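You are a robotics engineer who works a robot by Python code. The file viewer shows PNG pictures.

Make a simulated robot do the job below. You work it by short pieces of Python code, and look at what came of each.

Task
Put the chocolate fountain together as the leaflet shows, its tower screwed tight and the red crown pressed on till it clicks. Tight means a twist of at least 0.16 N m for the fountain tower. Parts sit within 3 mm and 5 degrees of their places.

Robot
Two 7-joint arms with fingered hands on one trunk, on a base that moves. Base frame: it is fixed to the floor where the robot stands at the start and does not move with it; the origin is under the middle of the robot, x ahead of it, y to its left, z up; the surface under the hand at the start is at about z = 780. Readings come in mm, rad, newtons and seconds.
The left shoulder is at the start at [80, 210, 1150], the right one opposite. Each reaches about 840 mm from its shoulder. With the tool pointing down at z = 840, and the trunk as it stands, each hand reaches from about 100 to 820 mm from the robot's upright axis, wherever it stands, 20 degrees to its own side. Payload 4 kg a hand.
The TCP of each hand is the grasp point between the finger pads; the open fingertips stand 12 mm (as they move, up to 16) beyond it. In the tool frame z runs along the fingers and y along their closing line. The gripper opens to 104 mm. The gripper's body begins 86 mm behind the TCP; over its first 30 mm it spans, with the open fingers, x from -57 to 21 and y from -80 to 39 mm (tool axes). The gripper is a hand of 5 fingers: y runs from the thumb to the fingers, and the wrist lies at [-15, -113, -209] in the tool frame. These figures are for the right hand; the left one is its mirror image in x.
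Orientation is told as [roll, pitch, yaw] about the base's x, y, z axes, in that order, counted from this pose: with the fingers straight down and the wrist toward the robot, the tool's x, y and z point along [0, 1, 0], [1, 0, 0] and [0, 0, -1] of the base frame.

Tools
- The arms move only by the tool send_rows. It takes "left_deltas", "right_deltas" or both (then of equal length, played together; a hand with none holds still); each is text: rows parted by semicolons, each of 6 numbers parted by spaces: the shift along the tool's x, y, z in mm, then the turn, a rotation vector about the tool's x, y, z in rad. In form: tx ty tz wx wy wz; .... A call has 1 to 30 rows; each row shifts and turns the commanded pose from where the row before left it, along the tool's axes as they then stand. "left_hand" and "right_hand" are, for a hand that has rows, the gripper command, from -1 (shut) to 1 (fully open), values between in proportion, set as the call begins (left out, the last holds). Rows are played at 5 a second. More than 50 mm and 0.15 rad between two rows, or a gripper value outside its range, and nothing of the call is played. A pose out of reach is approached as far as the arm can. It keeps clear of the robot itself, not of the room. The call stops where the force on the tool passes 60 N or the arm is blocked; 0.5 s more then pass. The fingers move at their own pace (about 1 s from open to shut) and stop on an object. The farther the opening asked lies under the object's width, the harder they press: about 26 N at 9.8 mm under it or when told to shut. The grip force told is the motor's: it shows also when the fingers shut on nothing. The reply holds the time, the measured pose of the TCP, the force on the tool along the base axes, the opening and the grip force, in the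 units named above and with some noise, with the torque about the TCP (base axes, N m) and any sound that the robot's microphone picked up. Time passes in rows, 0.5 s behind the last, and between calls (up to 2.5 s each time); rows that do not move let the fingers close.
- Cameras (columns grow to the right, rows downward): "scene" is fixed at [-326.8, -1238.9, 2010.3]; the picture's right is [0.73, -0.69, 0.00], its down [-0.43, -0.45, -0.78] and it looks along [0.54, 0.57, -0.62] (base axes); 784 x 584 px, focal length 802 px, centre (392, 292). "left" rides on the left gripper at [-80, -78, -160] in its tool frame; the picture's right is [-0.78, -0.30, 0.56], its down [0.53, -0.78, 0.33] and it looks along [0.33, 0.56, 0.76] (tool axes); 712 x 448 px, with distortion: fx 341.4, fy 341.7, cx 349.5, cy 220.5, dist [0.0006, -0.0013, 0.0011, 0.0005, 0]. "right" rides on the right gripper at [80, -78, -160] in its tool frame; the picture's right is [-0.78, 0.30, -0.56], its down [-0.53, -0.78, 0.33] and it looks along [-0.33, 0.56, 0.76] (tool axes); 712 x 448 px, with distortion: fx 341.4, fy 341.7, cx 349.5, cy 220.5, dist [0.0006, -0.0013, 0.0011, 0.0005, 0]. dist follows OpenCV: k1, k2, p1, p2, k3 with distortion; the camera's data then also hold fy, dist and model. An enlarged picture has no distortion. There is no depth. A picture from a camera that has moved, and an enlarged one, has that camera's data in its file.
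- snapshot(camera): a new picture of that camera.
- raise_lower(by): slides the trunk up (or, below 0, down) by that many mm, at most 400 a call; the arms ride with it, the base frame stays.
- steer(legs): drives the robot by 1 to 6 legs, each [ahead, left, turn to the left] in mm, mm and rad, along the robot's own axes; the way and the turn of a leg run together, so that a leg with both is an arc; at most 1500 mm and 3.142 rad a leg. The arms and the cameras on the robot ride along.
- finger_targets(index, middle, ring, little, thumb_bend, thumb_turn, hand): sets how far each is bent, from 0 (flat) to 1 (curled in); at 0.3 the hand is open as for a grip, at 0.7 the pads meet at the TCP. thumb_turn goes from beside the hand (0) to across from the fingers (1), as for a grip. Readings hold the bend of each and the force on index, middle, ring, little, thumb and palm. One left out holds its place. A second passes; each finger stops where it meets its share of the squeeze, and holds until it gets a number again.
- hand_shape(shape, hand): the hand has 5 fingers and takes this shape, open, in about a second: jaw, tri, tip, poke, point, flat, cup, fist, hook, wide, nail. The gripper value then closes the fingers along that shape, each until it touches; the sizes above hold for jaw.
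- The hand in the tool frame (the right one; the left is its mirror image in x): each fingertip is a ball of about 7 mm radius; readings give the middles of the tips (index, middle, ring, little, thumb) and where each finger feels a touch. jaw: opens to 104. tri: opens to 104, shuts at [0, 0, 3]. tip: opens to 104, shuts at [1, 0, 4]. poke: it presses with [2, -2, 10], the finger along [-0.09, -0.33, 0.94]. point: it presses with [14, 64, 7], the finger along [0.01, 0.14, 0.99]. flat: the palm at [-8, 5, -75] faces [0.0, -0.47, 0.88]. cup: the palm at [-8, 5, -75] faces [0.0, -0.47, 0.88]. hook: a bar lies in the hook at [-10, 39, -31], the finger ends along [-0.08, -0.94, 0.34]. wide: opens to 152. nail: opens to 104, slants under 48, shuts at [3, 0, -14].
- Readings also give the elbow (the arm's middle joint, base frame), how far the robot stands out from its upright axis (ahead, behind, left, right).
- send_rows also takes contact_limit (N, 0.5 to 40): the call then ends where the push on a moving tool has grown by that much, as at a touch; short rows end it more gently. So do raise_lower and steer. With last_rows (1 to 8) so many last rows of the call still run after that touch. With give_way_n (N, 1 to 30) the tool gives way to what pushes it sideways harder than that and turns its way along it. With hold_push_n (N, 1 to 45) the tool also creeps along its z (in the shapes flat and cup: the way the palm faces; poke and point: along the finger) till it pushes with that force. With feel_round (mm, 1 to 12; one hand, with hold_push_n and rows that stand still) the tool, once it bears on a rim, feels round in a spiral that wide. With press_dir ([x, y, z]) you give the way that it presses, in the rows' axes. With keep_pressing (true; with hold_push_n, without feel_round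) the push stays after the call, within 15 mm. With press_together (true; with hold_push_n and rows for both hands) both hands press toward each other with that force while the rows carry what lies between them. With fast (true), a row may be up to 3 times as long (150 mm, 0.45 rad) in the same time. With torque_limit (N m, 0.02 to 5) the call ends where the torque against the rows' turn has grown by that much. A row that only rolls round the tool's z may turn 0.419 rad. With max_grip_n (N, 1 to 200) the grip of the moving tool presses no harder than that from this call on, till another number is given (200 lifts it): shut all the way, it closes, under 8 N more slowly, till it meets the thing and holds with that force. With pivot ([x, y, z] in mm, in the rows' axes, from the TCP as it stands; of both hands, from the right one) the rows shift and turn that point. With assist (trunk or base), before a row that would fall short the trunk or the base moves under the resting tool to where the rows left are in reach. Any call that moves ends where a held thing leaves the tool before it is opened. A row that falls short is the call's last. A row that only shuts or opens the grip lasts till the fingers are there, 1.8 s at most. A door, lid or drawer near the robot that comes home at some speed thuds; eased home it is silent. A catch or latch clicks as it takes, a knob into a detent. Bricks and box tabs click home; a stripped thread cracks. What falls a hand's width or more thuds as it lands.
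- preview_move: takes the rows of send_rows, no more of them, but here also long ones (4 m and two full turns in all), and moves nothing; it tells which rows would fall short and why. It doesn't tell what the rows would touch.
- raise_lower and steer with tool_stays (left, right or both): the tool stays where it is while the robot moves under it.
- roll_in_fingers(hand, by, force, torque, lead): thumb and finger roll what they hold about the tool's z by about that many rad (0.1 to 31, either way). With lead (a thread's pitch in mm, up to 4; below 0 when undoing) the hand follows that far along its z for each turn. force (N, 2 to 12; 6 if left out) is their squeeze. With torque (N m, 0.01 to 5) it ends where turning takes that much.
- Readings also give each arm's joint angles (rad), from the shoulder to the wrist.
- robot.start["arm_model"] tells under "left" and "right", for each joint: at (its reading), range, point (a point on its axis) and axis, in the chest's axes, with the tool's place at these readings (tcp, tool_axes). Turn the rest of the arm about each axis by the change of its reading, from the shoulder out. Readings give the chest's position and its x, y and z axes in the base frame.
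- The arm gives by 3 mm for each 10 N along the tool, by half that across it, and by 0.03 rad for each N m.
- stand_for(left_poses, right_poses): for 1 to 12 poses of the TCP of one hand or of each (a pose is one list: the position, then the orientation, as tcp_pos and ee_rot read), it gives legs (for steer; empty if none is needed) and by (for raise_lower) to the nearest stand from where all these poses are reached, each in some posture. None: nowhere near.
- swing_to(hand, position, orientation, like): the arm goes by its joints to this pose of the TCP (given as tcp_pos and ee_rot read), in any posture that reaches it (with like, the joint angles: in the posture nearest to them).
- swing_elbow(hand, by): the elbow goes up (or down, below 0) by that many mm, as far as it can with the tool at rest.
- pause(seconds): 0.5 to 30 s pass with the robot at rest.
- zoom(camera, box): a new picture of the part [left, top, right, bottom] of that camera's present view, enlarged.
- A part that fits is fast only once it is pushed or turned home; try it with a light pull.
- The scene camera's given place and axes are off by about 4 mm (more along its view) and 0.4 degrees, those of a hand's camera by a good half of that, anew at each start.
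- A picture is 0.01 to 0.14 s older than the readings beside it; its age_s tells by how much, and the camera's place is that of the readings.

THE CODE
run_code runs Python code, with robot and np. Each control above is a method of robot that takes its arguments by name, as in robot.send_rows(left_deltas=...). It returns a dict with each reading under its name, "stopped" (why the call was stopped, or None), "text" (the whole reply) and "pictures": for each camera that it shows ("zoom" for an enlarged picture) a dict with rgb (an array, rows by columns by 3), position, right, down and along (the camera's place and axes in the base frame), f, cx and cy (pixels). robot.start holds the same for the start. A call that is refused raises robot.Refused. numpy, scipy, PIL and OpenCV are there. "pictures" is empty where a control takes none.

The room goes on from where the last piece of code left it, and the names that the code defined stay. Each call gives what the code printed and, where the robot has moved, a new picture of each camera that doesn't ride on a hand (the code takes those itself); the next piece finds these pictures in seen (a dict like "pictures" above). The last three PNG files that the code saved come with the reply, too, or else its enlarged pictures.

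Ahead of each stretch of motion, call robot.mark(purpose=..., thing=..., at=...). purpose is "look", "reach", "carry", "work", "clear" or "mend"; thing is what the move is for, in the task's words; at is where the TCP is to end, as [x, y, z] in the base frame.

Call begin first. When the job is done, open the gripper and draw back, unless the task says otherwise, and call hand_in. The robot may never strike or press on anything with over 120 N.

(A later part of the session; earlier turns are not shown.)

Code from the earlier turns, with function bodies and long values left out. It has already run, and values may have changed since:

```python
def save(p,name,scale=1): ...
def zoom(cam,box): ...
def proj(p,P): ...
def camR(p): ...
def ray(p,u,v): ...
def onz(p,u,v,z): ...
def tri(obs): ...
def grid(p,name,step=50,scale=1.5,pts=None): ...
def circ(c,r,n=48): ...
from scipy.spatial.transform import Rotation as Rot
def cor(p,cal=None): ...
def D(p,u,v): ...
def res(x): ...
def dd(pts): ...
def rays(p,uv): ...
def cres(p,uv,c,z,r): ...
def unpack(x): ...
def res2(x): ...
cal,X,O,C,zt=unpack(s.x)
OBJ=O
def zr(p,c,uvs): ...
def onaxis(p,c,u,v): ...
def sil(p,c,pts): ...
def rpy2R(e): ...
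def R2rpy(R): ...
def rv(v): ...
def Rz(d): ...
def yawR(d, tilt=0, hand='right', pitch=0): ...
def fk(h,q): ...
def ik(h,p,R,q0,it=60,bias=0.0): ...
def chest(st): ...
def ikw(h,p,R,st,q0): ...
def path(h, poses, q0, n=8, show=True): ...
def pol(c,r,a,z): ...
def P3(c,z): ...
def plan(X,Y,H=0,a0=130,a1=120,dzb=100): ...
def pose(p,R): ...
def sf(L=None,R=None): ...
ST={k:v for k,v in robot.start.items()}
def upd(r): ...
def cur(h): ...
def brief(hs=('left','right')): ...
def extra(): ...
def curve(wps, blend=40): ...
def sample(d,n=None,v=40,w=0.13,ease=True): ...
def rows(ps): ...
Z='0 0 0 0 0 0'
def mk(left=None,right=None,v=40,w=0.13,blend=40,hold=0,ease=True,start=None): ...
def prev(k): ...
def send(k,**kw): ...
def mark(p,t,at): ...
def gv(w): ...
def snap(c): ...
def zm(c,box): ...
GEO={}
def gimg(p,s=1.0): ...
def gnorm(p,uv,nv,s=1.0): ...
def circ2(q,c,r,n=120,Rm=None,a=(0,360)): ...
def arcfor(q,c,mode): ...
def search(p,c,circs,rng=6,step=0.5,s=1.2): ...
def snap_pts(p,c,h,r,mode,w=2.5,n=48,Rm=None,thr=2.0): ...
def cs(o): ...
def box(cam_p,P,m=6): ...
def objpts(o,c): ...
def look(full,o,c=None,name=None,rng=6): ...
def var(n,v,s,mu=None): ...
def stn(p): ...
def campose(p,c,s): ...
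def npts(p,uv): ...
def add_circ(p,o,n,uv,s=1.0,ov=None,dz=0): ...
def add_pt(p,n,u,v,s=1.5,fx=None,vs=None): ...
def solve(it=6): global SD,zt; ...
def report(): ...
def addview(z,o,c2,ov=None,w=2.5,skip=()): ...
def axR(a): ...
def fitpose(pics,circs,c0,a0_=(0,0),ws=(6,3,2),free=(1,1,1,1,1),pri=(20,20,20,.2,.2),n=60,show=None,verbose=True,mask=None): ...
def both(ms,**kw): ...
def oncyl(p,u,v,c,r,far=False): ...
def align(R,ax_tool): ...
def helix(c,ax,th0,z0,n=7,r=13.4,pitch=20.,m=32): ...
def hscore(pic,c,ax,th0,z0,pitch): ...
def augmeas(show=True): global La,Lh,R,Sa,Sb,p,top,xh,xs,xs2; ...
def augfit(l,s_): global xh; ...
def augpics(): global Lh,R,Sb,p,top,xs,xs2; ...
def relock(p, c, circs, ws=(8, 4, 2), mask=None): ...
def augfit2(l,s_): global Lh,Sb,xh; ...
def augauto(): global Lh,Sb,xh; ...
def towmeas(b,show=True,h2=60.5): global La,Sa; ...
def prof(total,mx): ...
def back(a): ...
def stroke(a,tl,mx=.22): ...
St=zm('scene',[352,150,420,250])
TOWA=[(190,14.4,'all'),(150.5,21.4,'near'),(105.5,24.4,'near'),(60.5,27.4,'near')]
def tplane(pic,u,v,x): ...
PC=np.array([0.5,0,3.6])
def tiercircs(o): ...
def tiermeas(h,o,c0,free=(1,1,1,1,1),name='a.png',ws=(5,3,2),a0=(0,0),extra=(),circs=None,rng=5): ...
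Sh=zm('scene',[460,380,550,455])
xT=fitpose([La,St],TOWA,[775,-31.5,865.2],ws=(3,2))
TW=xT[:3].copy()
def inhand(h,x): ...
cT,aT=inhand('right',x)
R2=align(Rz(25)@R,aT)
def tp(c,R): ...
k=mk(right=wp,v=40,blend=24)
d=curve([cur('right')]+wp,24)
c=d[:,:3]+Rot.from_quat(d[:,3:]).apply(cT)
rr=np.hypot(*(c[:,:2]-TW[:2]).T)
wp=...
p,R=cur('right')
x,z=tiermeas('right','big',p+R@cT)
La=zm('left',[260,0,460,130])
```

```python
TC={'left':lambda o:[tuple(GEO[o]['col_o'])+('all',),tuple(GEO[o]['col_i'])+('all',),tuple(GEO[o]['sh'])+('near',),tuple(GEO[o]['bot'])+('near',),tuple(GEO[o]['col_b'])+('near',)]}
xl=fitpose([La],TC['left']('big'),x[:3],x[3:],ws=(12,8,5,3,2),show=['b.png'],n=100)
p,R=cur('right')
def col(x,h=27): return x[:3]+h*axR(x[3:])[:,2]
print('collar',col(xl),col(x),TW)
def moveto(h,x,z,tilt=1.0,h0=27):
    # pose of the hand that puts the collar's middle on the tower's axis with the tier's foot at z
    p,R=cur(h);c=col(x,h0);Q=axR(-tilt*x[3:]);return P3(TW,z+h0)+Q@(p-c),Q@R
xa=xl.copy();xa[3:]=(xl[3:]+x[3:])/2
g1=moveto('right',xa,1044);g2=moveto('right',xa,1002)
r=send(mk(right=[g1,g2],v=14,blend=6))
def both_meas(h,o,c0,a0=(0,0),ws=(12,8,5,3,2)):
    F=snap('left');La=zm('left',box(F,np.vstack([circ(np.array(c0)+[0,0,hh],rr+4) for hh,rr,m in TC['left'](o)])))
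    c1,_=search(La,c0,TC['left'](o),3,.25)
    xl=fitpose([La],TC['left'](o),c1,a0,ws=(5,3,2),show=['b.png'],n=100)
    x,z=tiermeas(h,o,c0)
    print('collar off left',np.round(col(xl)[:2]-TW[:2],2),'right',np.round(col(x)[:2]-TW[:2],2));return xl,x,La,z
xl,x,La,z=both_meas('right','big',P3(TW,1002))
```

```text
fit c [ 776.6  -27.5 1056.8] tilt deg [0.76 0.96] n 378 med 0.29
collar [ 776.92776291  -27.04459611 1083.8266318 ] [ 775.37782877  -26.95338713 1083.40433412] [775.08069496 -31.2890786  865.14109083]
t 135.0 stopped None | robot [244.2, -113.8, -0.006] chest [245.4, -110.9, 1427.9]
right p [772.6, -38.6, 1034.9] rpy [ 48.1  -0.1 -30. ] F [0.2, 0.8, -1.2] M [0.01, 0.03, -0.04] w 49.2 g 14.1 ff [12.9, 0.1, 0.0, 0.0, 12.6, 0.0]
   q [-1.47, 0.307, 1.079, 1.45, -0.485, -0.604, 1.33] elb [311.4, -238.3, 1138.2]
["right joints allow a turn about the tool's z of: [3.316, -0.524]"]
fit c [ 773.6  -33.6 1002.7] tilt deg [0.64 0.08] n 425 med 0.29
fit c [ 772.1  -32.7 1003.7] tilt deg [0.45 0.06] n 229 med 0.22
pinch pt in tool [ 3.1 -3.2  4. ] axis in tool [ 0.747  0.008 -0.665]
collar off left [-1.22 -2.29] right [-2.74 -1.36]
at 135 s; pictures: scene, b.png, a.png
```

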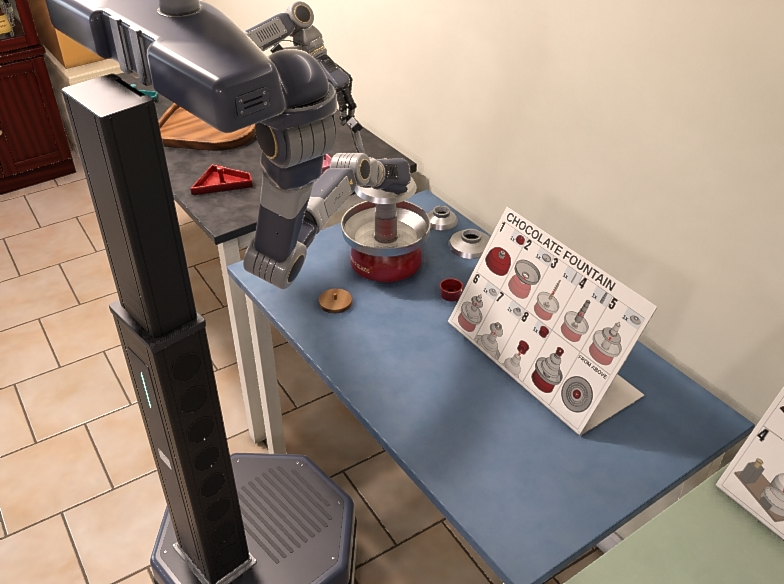

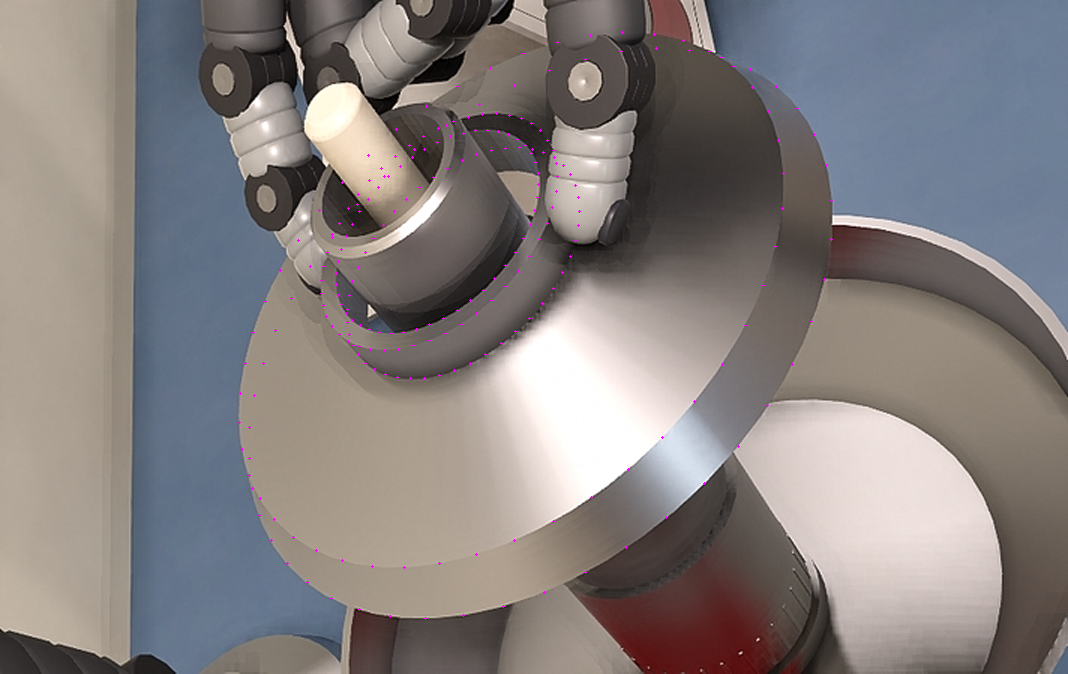

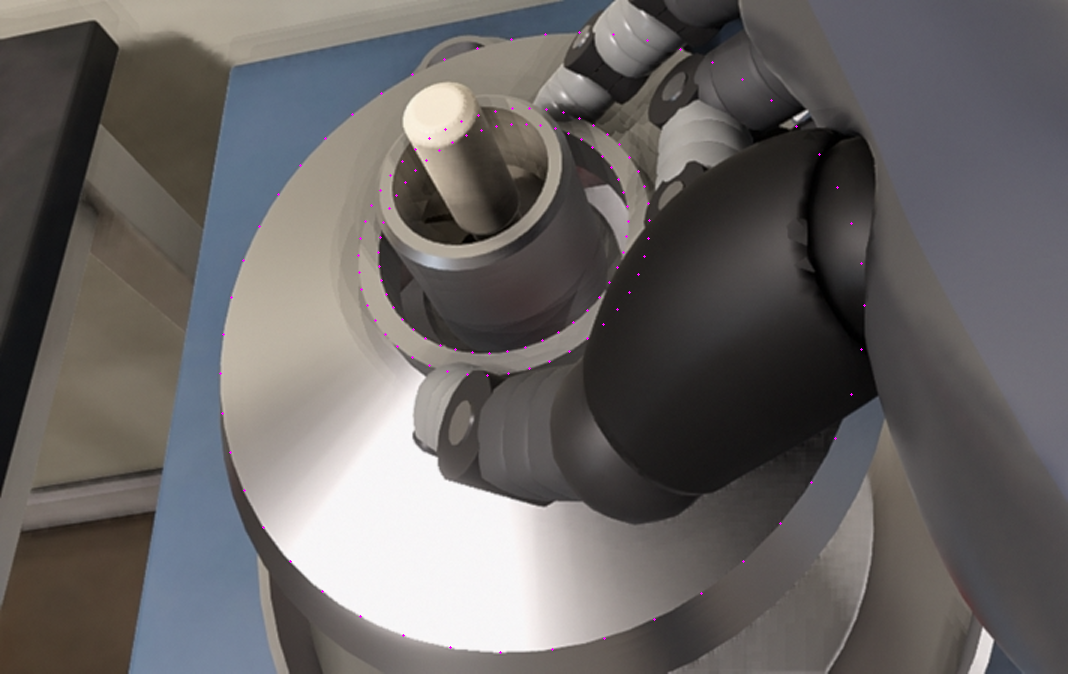

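```python
xa=xl.copy();xa[:2]=0.75*xl[:2]+0.25*x[:2]
g1=moveto('right',xa,998);g2=moveto('right',xa,954)
r=send(mk(right=[g1,g2],v=5,blend=0,ease=False),contact_limit=3)
xl,x,La,z=both_meas('right','big',P3(TW,xl[2]+cur('right')[0][2]-1034.9))
```

```text
t 137.3 stopped None | robot [244.2, -113.8, -0.006] chest [245.4, -110.8, 1427.9]
right p [774.6, -37.4, 987.3] rpy [ 48.3  -0.6 -29.9] F [0.6, 0.2, -1.2] M [-0.02, -0.01, 0.03] w 49.2 g 13.5 ff [12.8, 0.0, 0.0, 0.1, 12.5, 0.1]
   q [-1.47, 0.304, 1.119, 1.288, -0.59, -0.433, 1.438] elb [311.4, -238.3, 1138.2]
["right joints allow a turn about the tool's z of: [3.316, -0.349]"]
fit c [774.4 -32.4 953.8] tilt deg [0.05 0.04] n 421 med 0.22
fit c [772.9 -32.6 954.5] tilt deg [-0.36  0.28] n 182 med 0.27
pinch pt in tool [ 0.8 -4.1  3.8] axis in tool [ 0.747  0.002 -0.664]
collar off left [-0.65 -1.08] right [-2.34 -1.15]
at 137 s; pictures: scene, b.png, a.png
```

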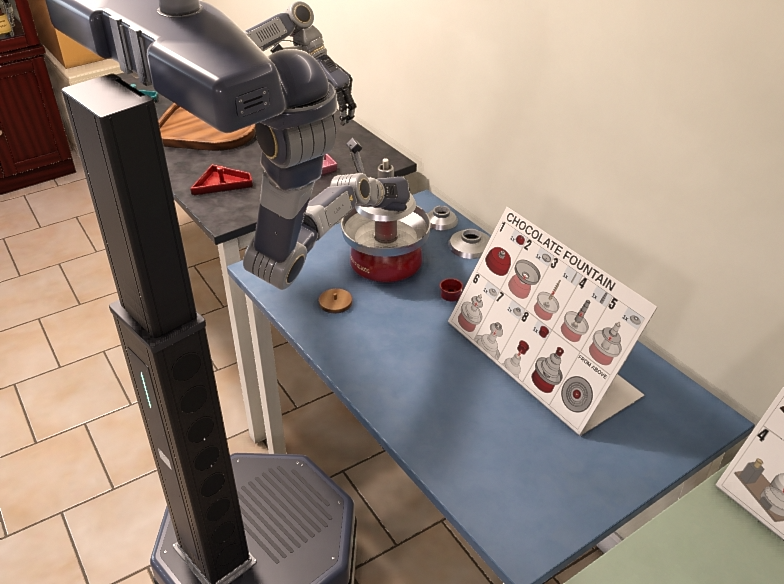

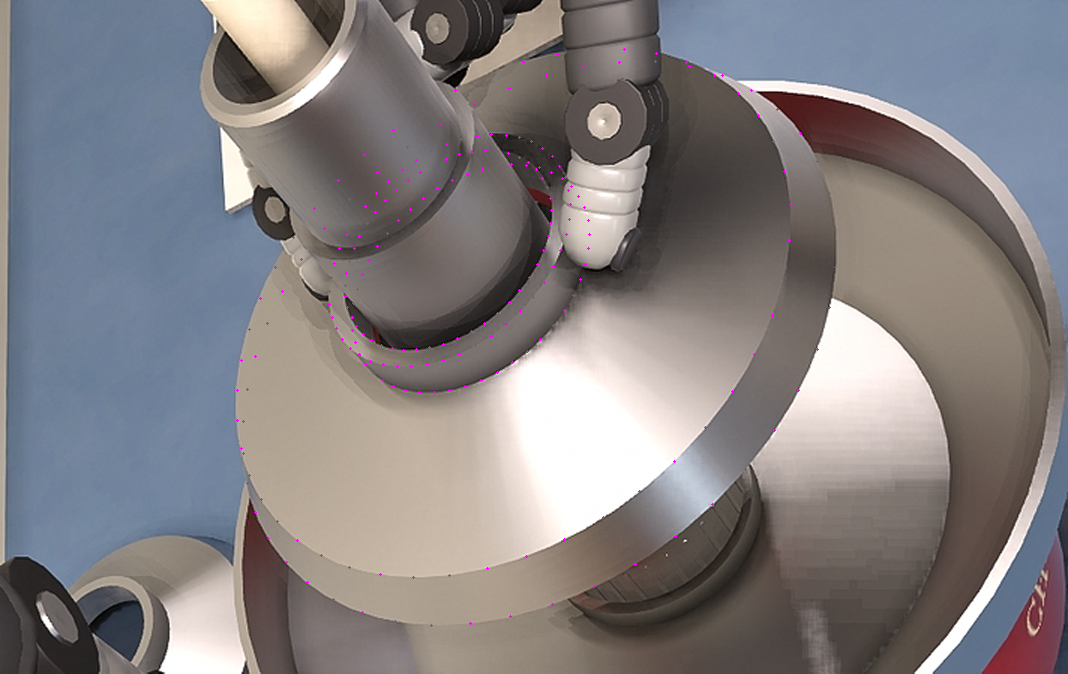

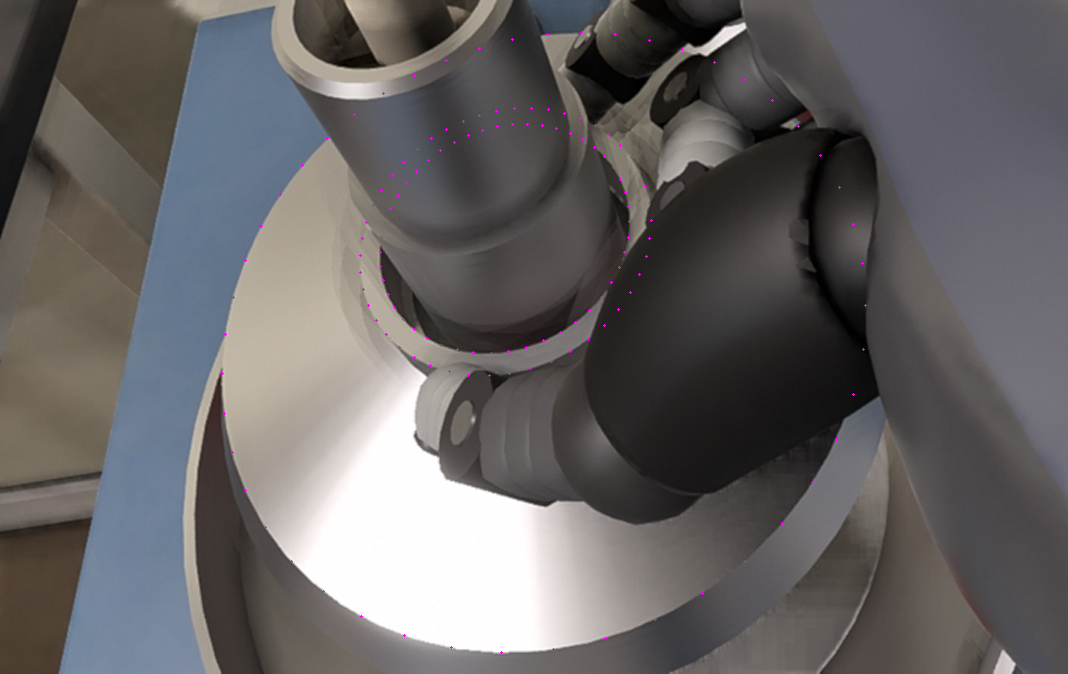

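```python
def relfit(pics,o,x0,tow,circs):
    ps=[]
    for pic,tc in zip(pics,tow):
        q=relock(pic,TW,tc,ws=(8,5,3,2));print(pic['cam'],'shift',round(q['cx']-pic['cx'],1),round(q['cy']-pic['cy'],1));ps.append(q)
    for q in ps:
        c1,_=search(q,x0[:3],circs[q['cam']],2.5,.25)
        y=fitpose([q],circs,c1,x0[3:],ws=(4,3,2),n=100,verbose=False);print(q['cam'],np.round(col(y)[:2]-TW[:2],2),round(y[2],1),np.round(np.degrees(y[3:]),2))
    y=fitpose(ps,circs,x0[:3],x0[3:],ws=(6,4,3,2),n=100);print('joint',np.round(col(y)[:2]-TW[:2],2));return y,ps
TWC=[(190,14.4,'all'),(188,18.35,'near'),(150.5,21.4,'near')]
CB={'left':TC['left']('big'),'right':tiercircs('big')}
y,ps=relfit([La,z],'big',xl,[TWC,TWC],CB)
for q,nm in zip(ps,('a.png','b.png')): grid(cor(q),nm,0,1.5,[circ(TW+[0,0,h],r) for h,r,m in TWC]+[circ([0,0,h],r)@axR(y[3:]).T+y[:3] for h,r,m in tiercircs('big')])
```

```text
left shift -3.2 -4.9
right shift 6.3 0.2
left [-0.83  0.34] 952.5 [ 0.14 -0.3 ]
right [-1.94  0.57] 954.9 [-0.58 -0.02]
fit c [774.1 -30.  953.1] tilt deg [-0.02 -0.68] n 577 med 0.42
joint [-1.04  0.95]
at 137 s; pictures: a.png, b.png
```

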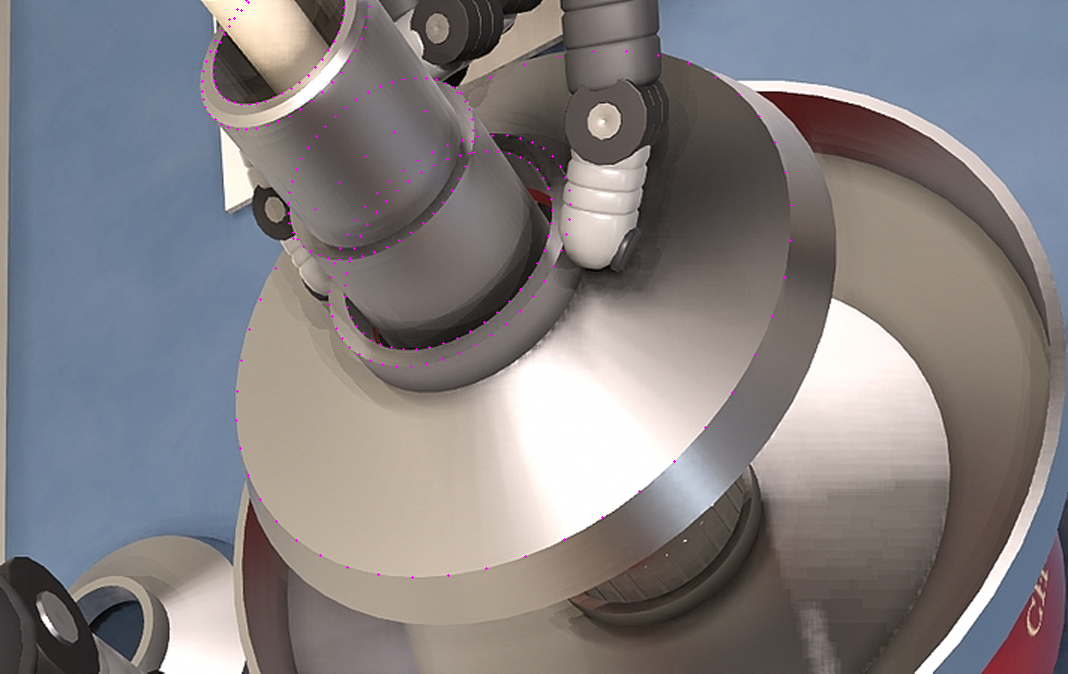

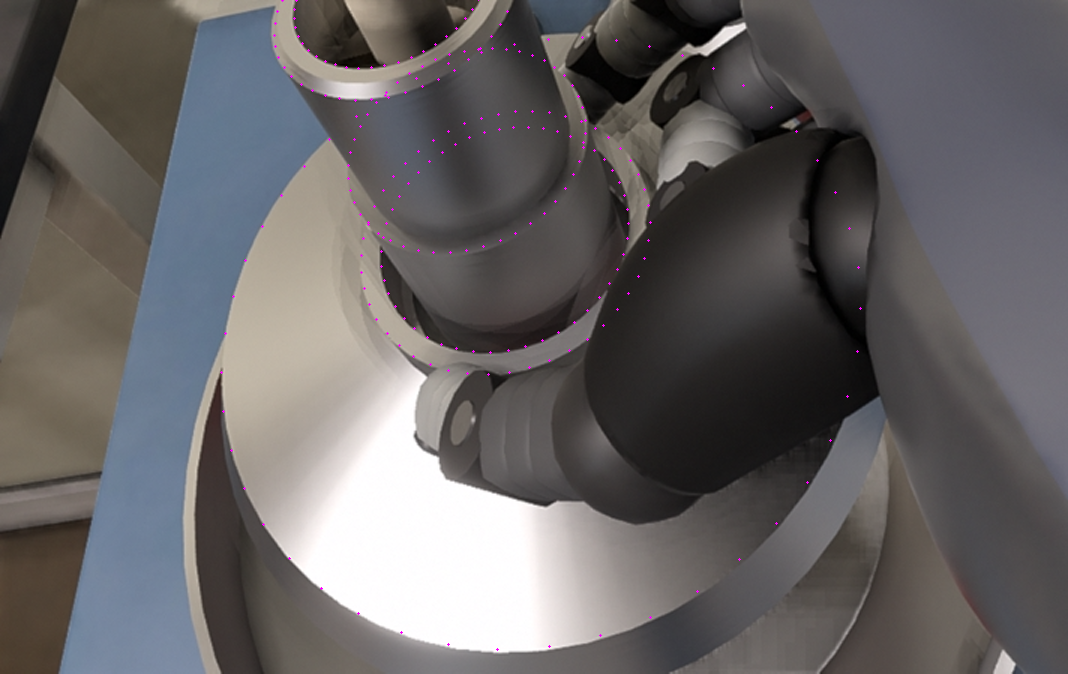

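```python
p,R=cur('right');z0=p[2]
r=send(mk(right=[(p+[1.1,-0.5,-1.5],R),(p+[1.1,-0.5,-51],R)],v=3.0,blend=0,ease=False),contact_limit=3.5)
print(cur('right')[0]-p,ST['right_fingertips'])
def meas2(o,zg,h='right',TWc=None):
    c0=P3(TW,zg);P=np.vstack([circ(c0+[0,0,hh],rr+3) for hh,rr,m in TC['left'](o)]+[circ(TW+[0,0,190],19)])
    La=zm('left',box(snap('left'),P));z=zm('right',box(snap('right'),P))
    y,ps=relfit([La,z],o,np.r_[c0,0,0],[TWc or TWC]*2,{'left':TC['left'](o),'right':tiercircs(o)})
    for q,nm in zip(ps,('a.png','b.png')): grid(cor(q),nm,0,1.5,[circ(TW+[0,0,h],r) for h,r,m in (TWc or TWC)]+[circ([0,0,h],r)@axR(y[3:]).T+y[:3] for h,r,m in tiercircs(o)])
    return y
y=meas2('big',953.3+cur('right')[0][2]-z0)
```

```text
t 139.7 stopped stopped in row 10 (right hand): the force on the tool changed by as much as was asked; the commanded pose now lies on the row's line, as far along as the tool got | robot [244.1, -113.8, -0.006] chest [245.1, -110.8, 1427.8]
right p [775.6, -38.9, 964.5] rpy [ 48.2  -0.5 -29.9] F [-1.0, -0.1, -1.9] M [0.0, -0.01, -0.04] w 49.4 g 14.5 ff [13.0, 0.1, 0.1, 0.1, 13.5, 0.0]
   q [-1.443, 0.321, 1.136, 1.203, -0.637, -0.356, 1.463] elb [313.6, -234.5, 1138.8]
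["right joints allow a turn about the tool's z of: [3.316, -0.349]", "stopped in row 10 (right hand): the force on the tool changed by as much as was asked; the commanded pose now lies on the row's line, as far along as the tool got"]
[  1.   -1.5 -22.8] [[0.8, 29.6, 4.1], [-9.3, -2.9, -57.9], [-24.5, -3.9, -66.3], [-36.2, -4.4, -70.1], [0.3, -36.2, 2.7]]
left shift -2.9 -4.7
right shift 3.6 -3.7
left [0.47 0.15] 930.4 [0.06 0.52]
right [-0.68  0.5 ] 931.6 [-0.36  0.35]
fit c [775.4 -30.8 930.4] tilt deg [ 0.07 -0.19] n 556 med 0.38
joint [0.35 0.39]
at 140 s; pictures: scene, a.png, b.png
```

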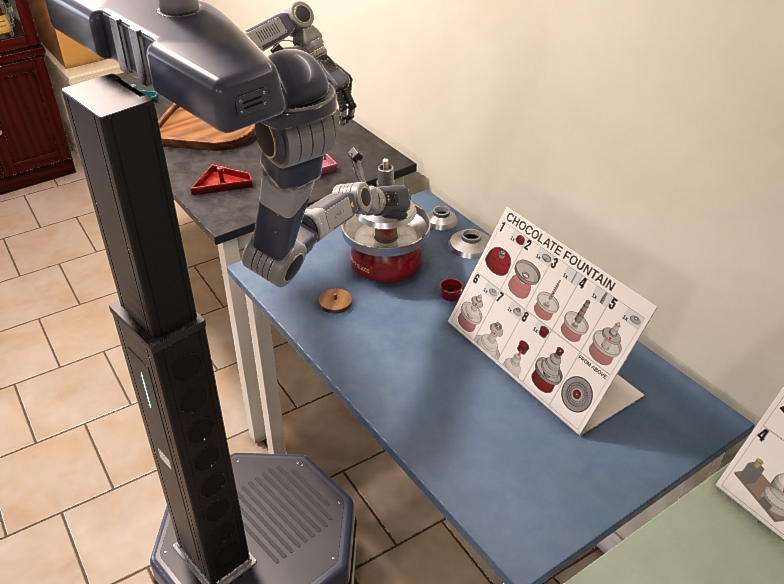

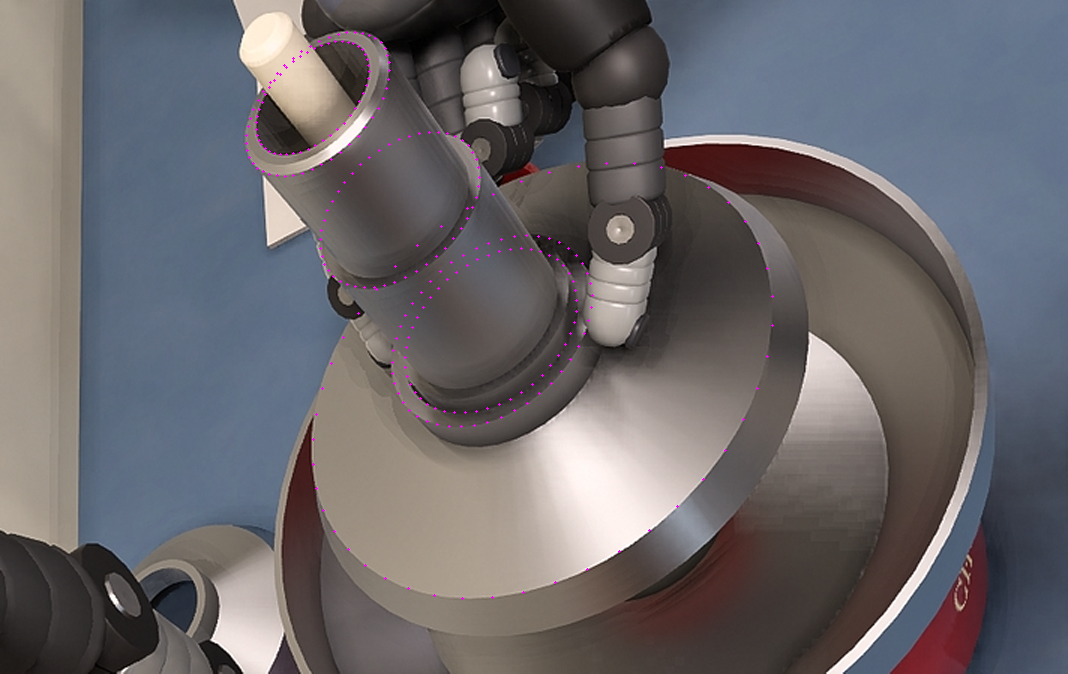

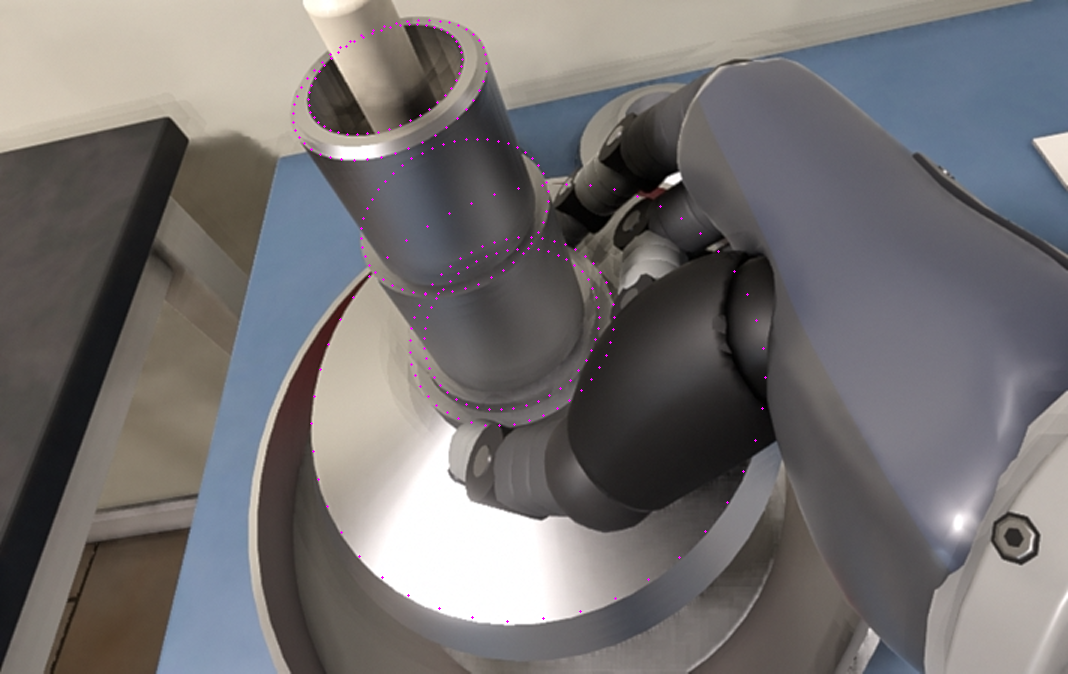

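```python
print(ST['text'][:1500])
p,R=cur('right');z0=p[2];zb=y[2]
r=send(mk(right=[(p+[-0.2,-0.3,-28],R)],v=3.0,blend=0,ease=False),contact_limit=5)
print(cur('right')[0]-p,ST['right_fingertips'])
y=meas2('big',zb+cur('right')[0][2]-z0)
```

```text
time_s: 139.7
left_tcp_pos: [797.6, 187.3, 1102.4]
left_ee_rot: [-0.01, 0.0, -1.391]
left_contact_force: [0.3, 1.0, -0.8]
left_wrist_torque: [-0.05, 0.0, 0.02]
left_grip_width: 63.1
left_grasp_force: 0.0
left_shape: tri
left_bend: [0.45, 0.44, 0.95, 0.96, 0.47, 1.0]
left_finger forces: [0.0, 0.0, 0.1, 0.1, 0.0, 0.0]
left_fingertips: [[-8.6, 40.0, 4.3], [8.2, 39.6, 4.6], [25.1, -8.2, -55.1], [36.1, -8.7, -62.3], [0.3, -40.9, 3.3]]
left_joint angles: [0.763, 1.042, -0.89, 0.897, 1.384, -1.618, -1.44]
left_elbow: [494.9, 284.7, 1262.2]
right_tcp_pos: [775.6, -38.9, 964.5]
right_ee_rot: [0.841, -0.008, -0.522]
right_contact_force: [-1.0, -0.1, -1.9]
right_wrist_torque: [0.0, -0.01, -0.04]
right_grip_width: 49.4
right_grasp_force: 14.5
right_shape: tip
right_bend: [0.52, 1.0, 1.0, 1.0, 0.49, 1.0]
right_finger forces: [13.0, 0.1, 0.1, 0.1, 13.5, 0.0]
right_fingertips: [[0.8, 29.6, 4.1], [-9.3, -2.9, -57.9], [-24.5, -3.9, -66.3], [-36.2, -4.4, -70.1], [0.3, -36.2, 2.7]]
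right_touch: [[0.6, 25.8, 5.1], -, -, -, [1.6, -30.1, 4.2]]
right_joint angles: [-1.443, 0.321, 1.136, 1.203, -0.637, -0.356, 1.463]
right_elbow: [313.6, -234.5, 1138.8]
right joints allow a turn about the tool's z of: [3.316, -0.349]
trunk travel left (down, up): [-802.0, 38.0]
robot x, y, heading: [244.1, -113.8, -0.006]
stands out: [622.0, 270.0, 467.0, 281.0]
chest position: [245.1, -110.8, 1427.8]
chest axes: [[1.0, -0.0039, -0.0023], [0.0039, 1.0, -0.0013], [0.0023, 0.0013, 1.0]]
stopped in row 10 (right hand):
t 142.2 stopped None | robot [244.2, -113.8, -0.006] chest [245.0, -112.1, 1427.3]
right p [774.8, -39.8, 939.4] rpy [ 48.3  -0.5 -29.9] F [-1.4, -0.6, 1.7] M [0.02, 0.05, 0.03] w 49.4 g 14.3 ff [13.2, 0.1, 0.0, 0.0, 15.0, 0.0]
   q [-1.424, 0.351, 1.187, 1.098, -0.728, -0.253, 1.506] elb [316.5, -224.0, 1139.8]
["right joints allow a turn about the tool's z of: [3.142, -5.934]"]
[ -0.8  -0.9 -25.1] [[0.8, 29.6, 4.1], [-9.3, -2.9, -57.9], [-24.5, -3.9, -66.3], [-36.2, -4.4, -70.1], [0.4, -35.6, 2.3]]
left shift -2.7 -4.4
right shift 5.9 -1.9
left [0.34 0.3 ] 904.3 [ 0.24 -0.43]
right [-0.89  1.27] 906.8 [-0.72  0.18]
fit c [775.1 -29.8 905.3] tilt deg [ 0.06 -0.88] n 546 med 0.43
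joint [0.05 1.07]
at 142 s; pictures: scene, a.png, b.png
```

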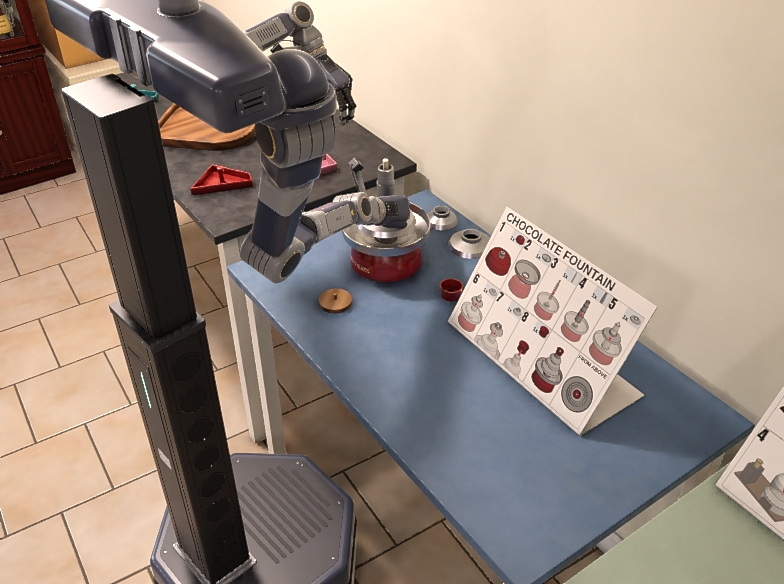

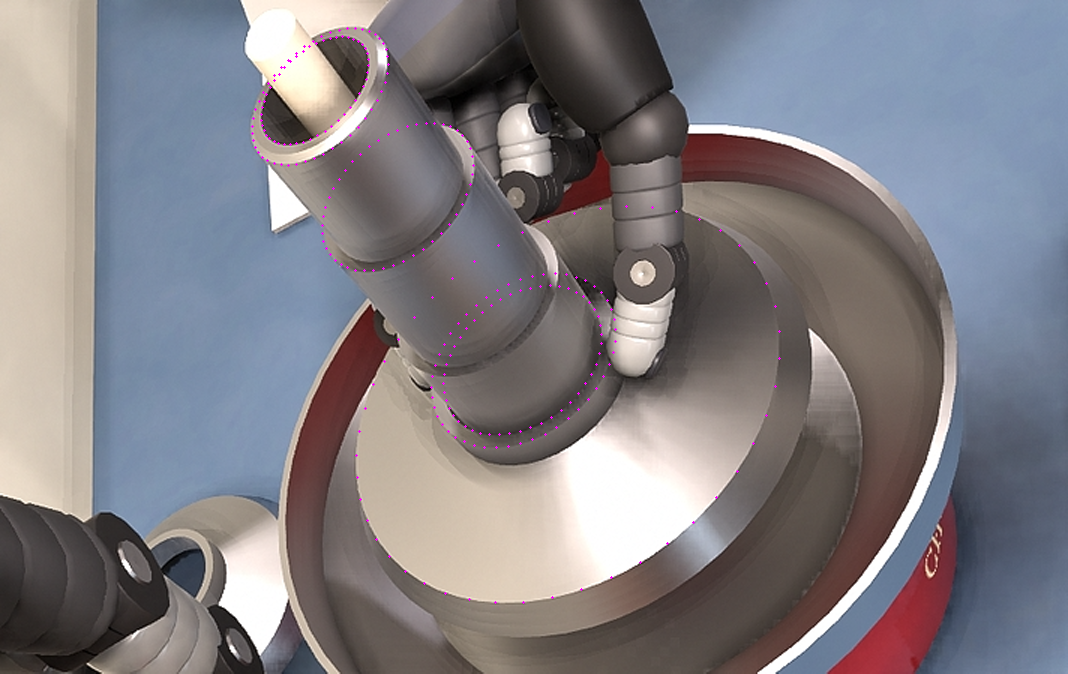

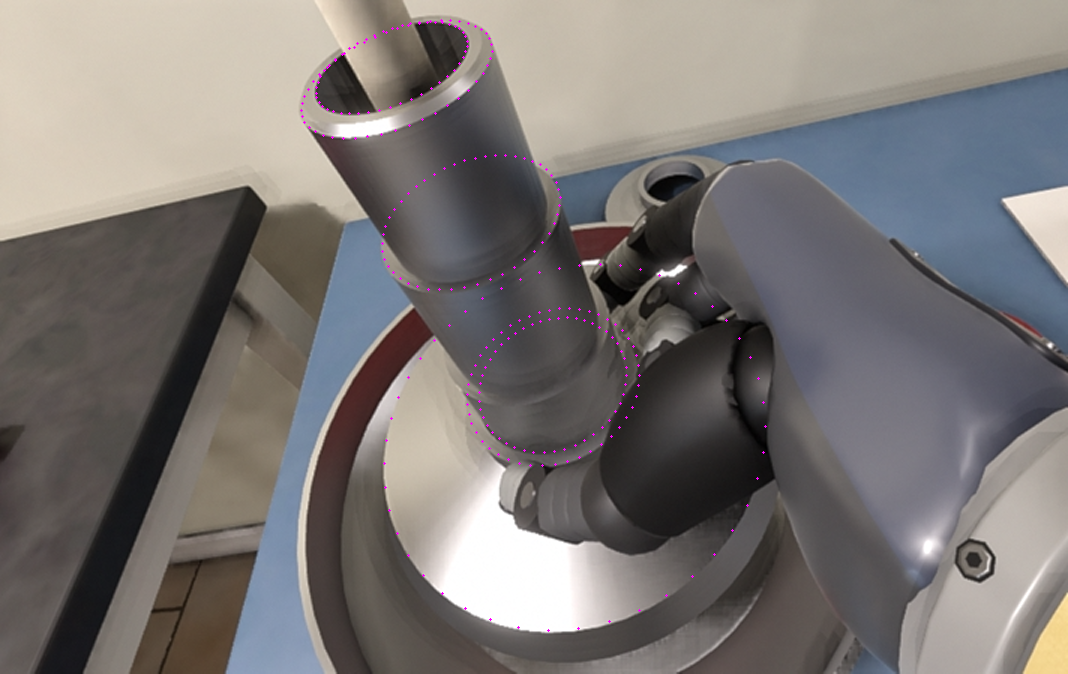

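```python
p,R=cur('right');M=OBJ['mid'];RM=yawR(-25,41);gm=P3(M,zt+30.6)-RM@PC
mark('clear','large tier',p+[-30,-52,40])
r=send({'right_deltas':Z},right_hand=gv(74));print(ST['right_fingertips'],ST['right_bend'])
p,R=cur('right')
k=mk(right=[(p+[-4,-7,12],R),(p+[-30,-54,45],R),([860,-168,1070],yawR(-27,44)),(gm+[0,0,298],RM)],v=40,blend=24);prev(k)
mark('reach','middle tier',gm)
r=send(k)
Lf=snap('left');Sf=snap('scene')
P=np.vstack([circ(P3(TW,905),76),circ(P3(TW,1056),20)])
La=relock(zm('left',box(Lf,P)),TW,TWC+[(105.5,24.4,'near')]);Sa=relock(zm('scene',box(Sf,P)),TW,TWC+[(105.5,24.4,'near')])
yb=fitpose([La,Sa],TC['left']('big'),P3(TW,905),ws=(5,3,2),show=['a.png','b.png'],n=100);print(yb[:2]-TW[:2])
```

```text
t 143.7 stopped None | robot [244.2, -113.8, -0.006] chest [245.2, -110.2, 1426.9]
right p [775.4, -38.0, 938.4] rpy [ 48.2  -0.4 -30. ] F [0.6, -0.4, 0.2] M [-0.02, -0.02, -0.03] w 75.0 g 0.0 ff [0.0, 0.0, 0.0, 0.0, 0.1, 0.0]
   q [-1.422, 0.354, 1.19, 1.094, -0.735, -0.251, 1.506] elb [316.5, -224.0, 1139.8]
["right joints allow a turn about the tool's z of: [3.142, -5.934]"]
[[-0.3, 44.0, 3.7], [-9.0, -2.3, -46.9], [-25.5, -7.7, -56.4], [-36.6, -6.1, -61.7], [-0.3, -45.2, 3.1]] [0.41, 0.93, 0.95, 0.96, 0.41, 0.99]
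{'right_deltas': 11}
every row is in reach
right fingertips at the last pose, as now bent (base frame): [[1027.0, -149.0, 1107.0], [967.0, -166.0, 1140.0], [956.0, -180.0, 1136.0], [950.0, -192.0, 1132.0], [946.0, -112.0, 1108.0]]
t 147.0 stopped None | robot [244.2, -113.8, -0.006] chest [245.9, -110.1, 1425.7]
right p [984.5, -133.7, 1108.3] rpy [ 41.3   0.  -25.2] F [0.7, -0.1, -0.1] M [-0.03, -0.03, 0.03] w 75.0 g 0.0 ff [0.0, 0.0, 0.1, 0.1, 0.0, 0.1]
   q [-0.532, 0.944, 0.852, 0.834, -0.23, -0.716, 0.431] elb [515.8, -190.8, 1239.0]
["right joints allow a turn about the tool's z of: [1.047, -1.222]"]
fit c [775.3 -30.9 905.3] tilt deg [0.3  0.08] n 826 med 0.22
[0.17161381 0.38796635]
at 147 s; pictures: scene, a.png, b.png
```

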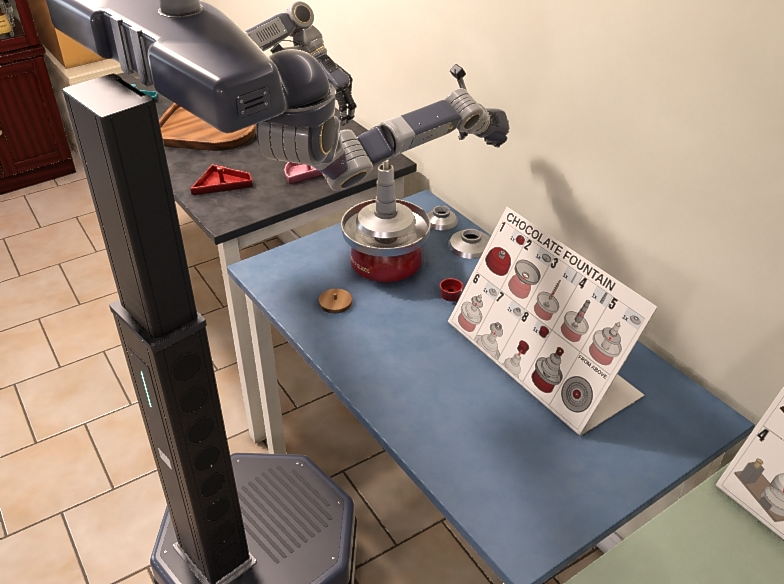

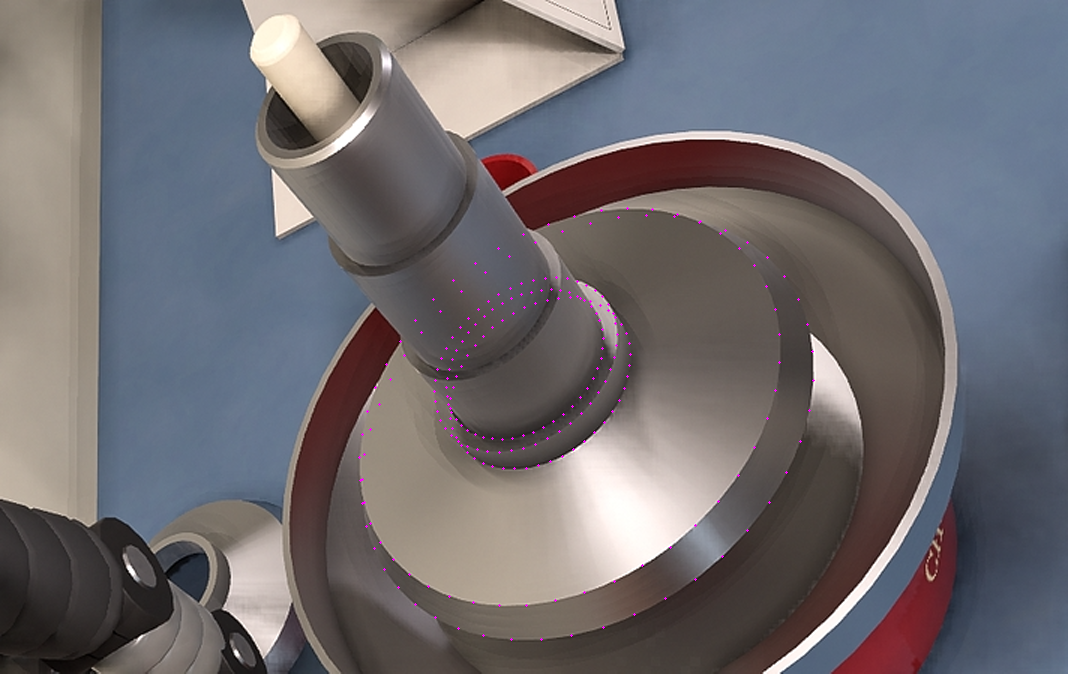

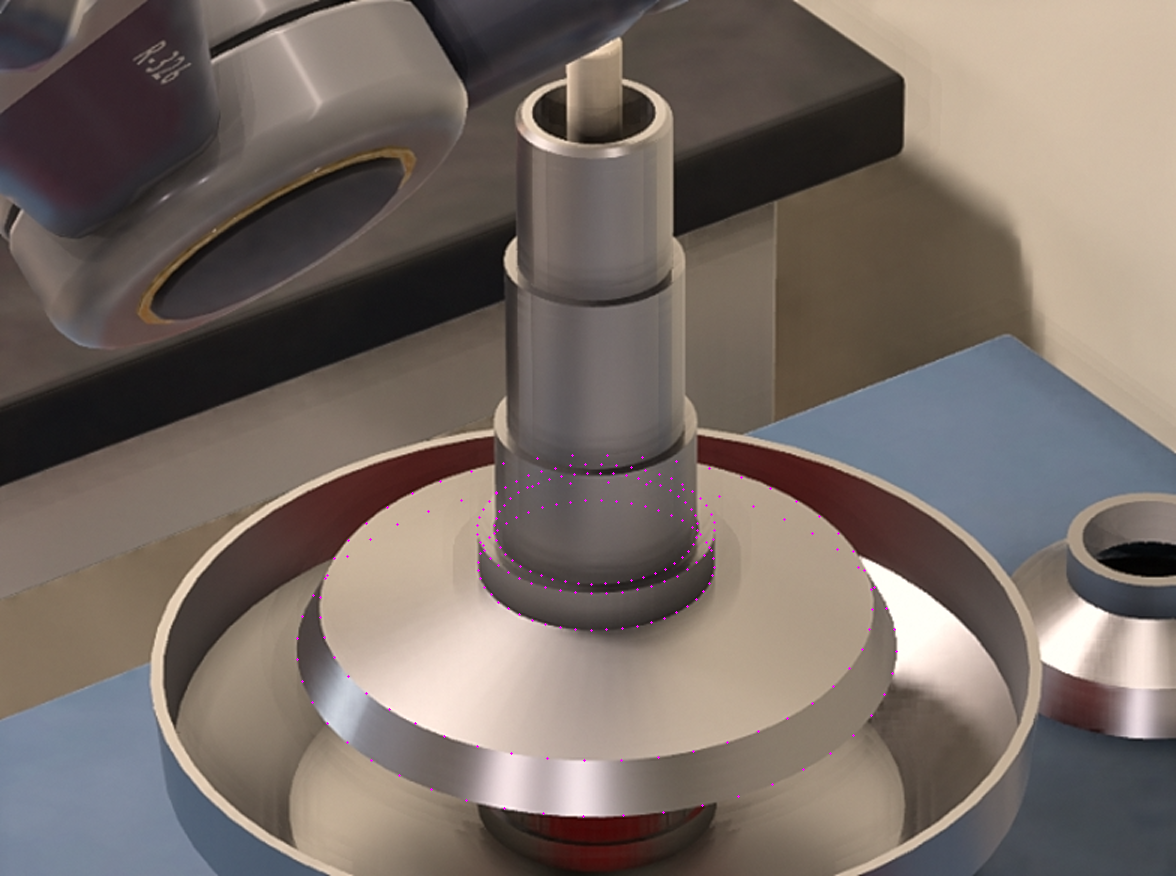

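```python
r=upd(robot.raise_lower(by=-255,tool_stays='left'));brief();extra()
x,z=tiermeas('right','mid',P3(OBJ['mid'],zt),free=(1,1,0,0,0))
R14=snap('right');grid(R14,'b.png',0)
Sh=zm('scene',[340,140,540,300]);grid(Sh,'c.png',0)
```

```text
t 151.4 stopped None | robot [244.2, -113.8, -0.006] chest [245.8, -110.6, 1172.2]
left p [798.4, 186.8, 1101.6] rpy [ -0.6   0.  -79.7] F [-0.1, -0.3, -0.3] M [0.0, 0.0, 0.01] w 63.1 g 0.0 ff [0.0, 0.1, 0.0, 0.1, 0.0, 0.0]
   q [0.696, 1.52, -0.71, 0.859, 1.585, -1.96, -1.121] elb [544.2, 297.2, 1138.8]
right p [986.3, -133.6, 852.8] rpy [ 41.3   0.  -25.2] F [-0.3, 0.7, 0.2] M [0.03, -0.01, 0.0] w 75.0 g 0.1 ff [0.0, 0.1, 0.1, 0.1, 0.0, 0.0]
   q [-0.532, 0.951, 0.862, 0.833, -0.236, -0.714, 0.424] elb [520.3, -192.8, 986.3]
[]
fit c [ 987.2 -129.5  779.9] tilt deg [0. 0.] n 205 med 0.36
pinch pt in tool [-24.8  -1.   34.3] axis in tool [ 0.66   0.    -0.751]
at 151 s; pictures: scene, a.png, b.png, c.png
```

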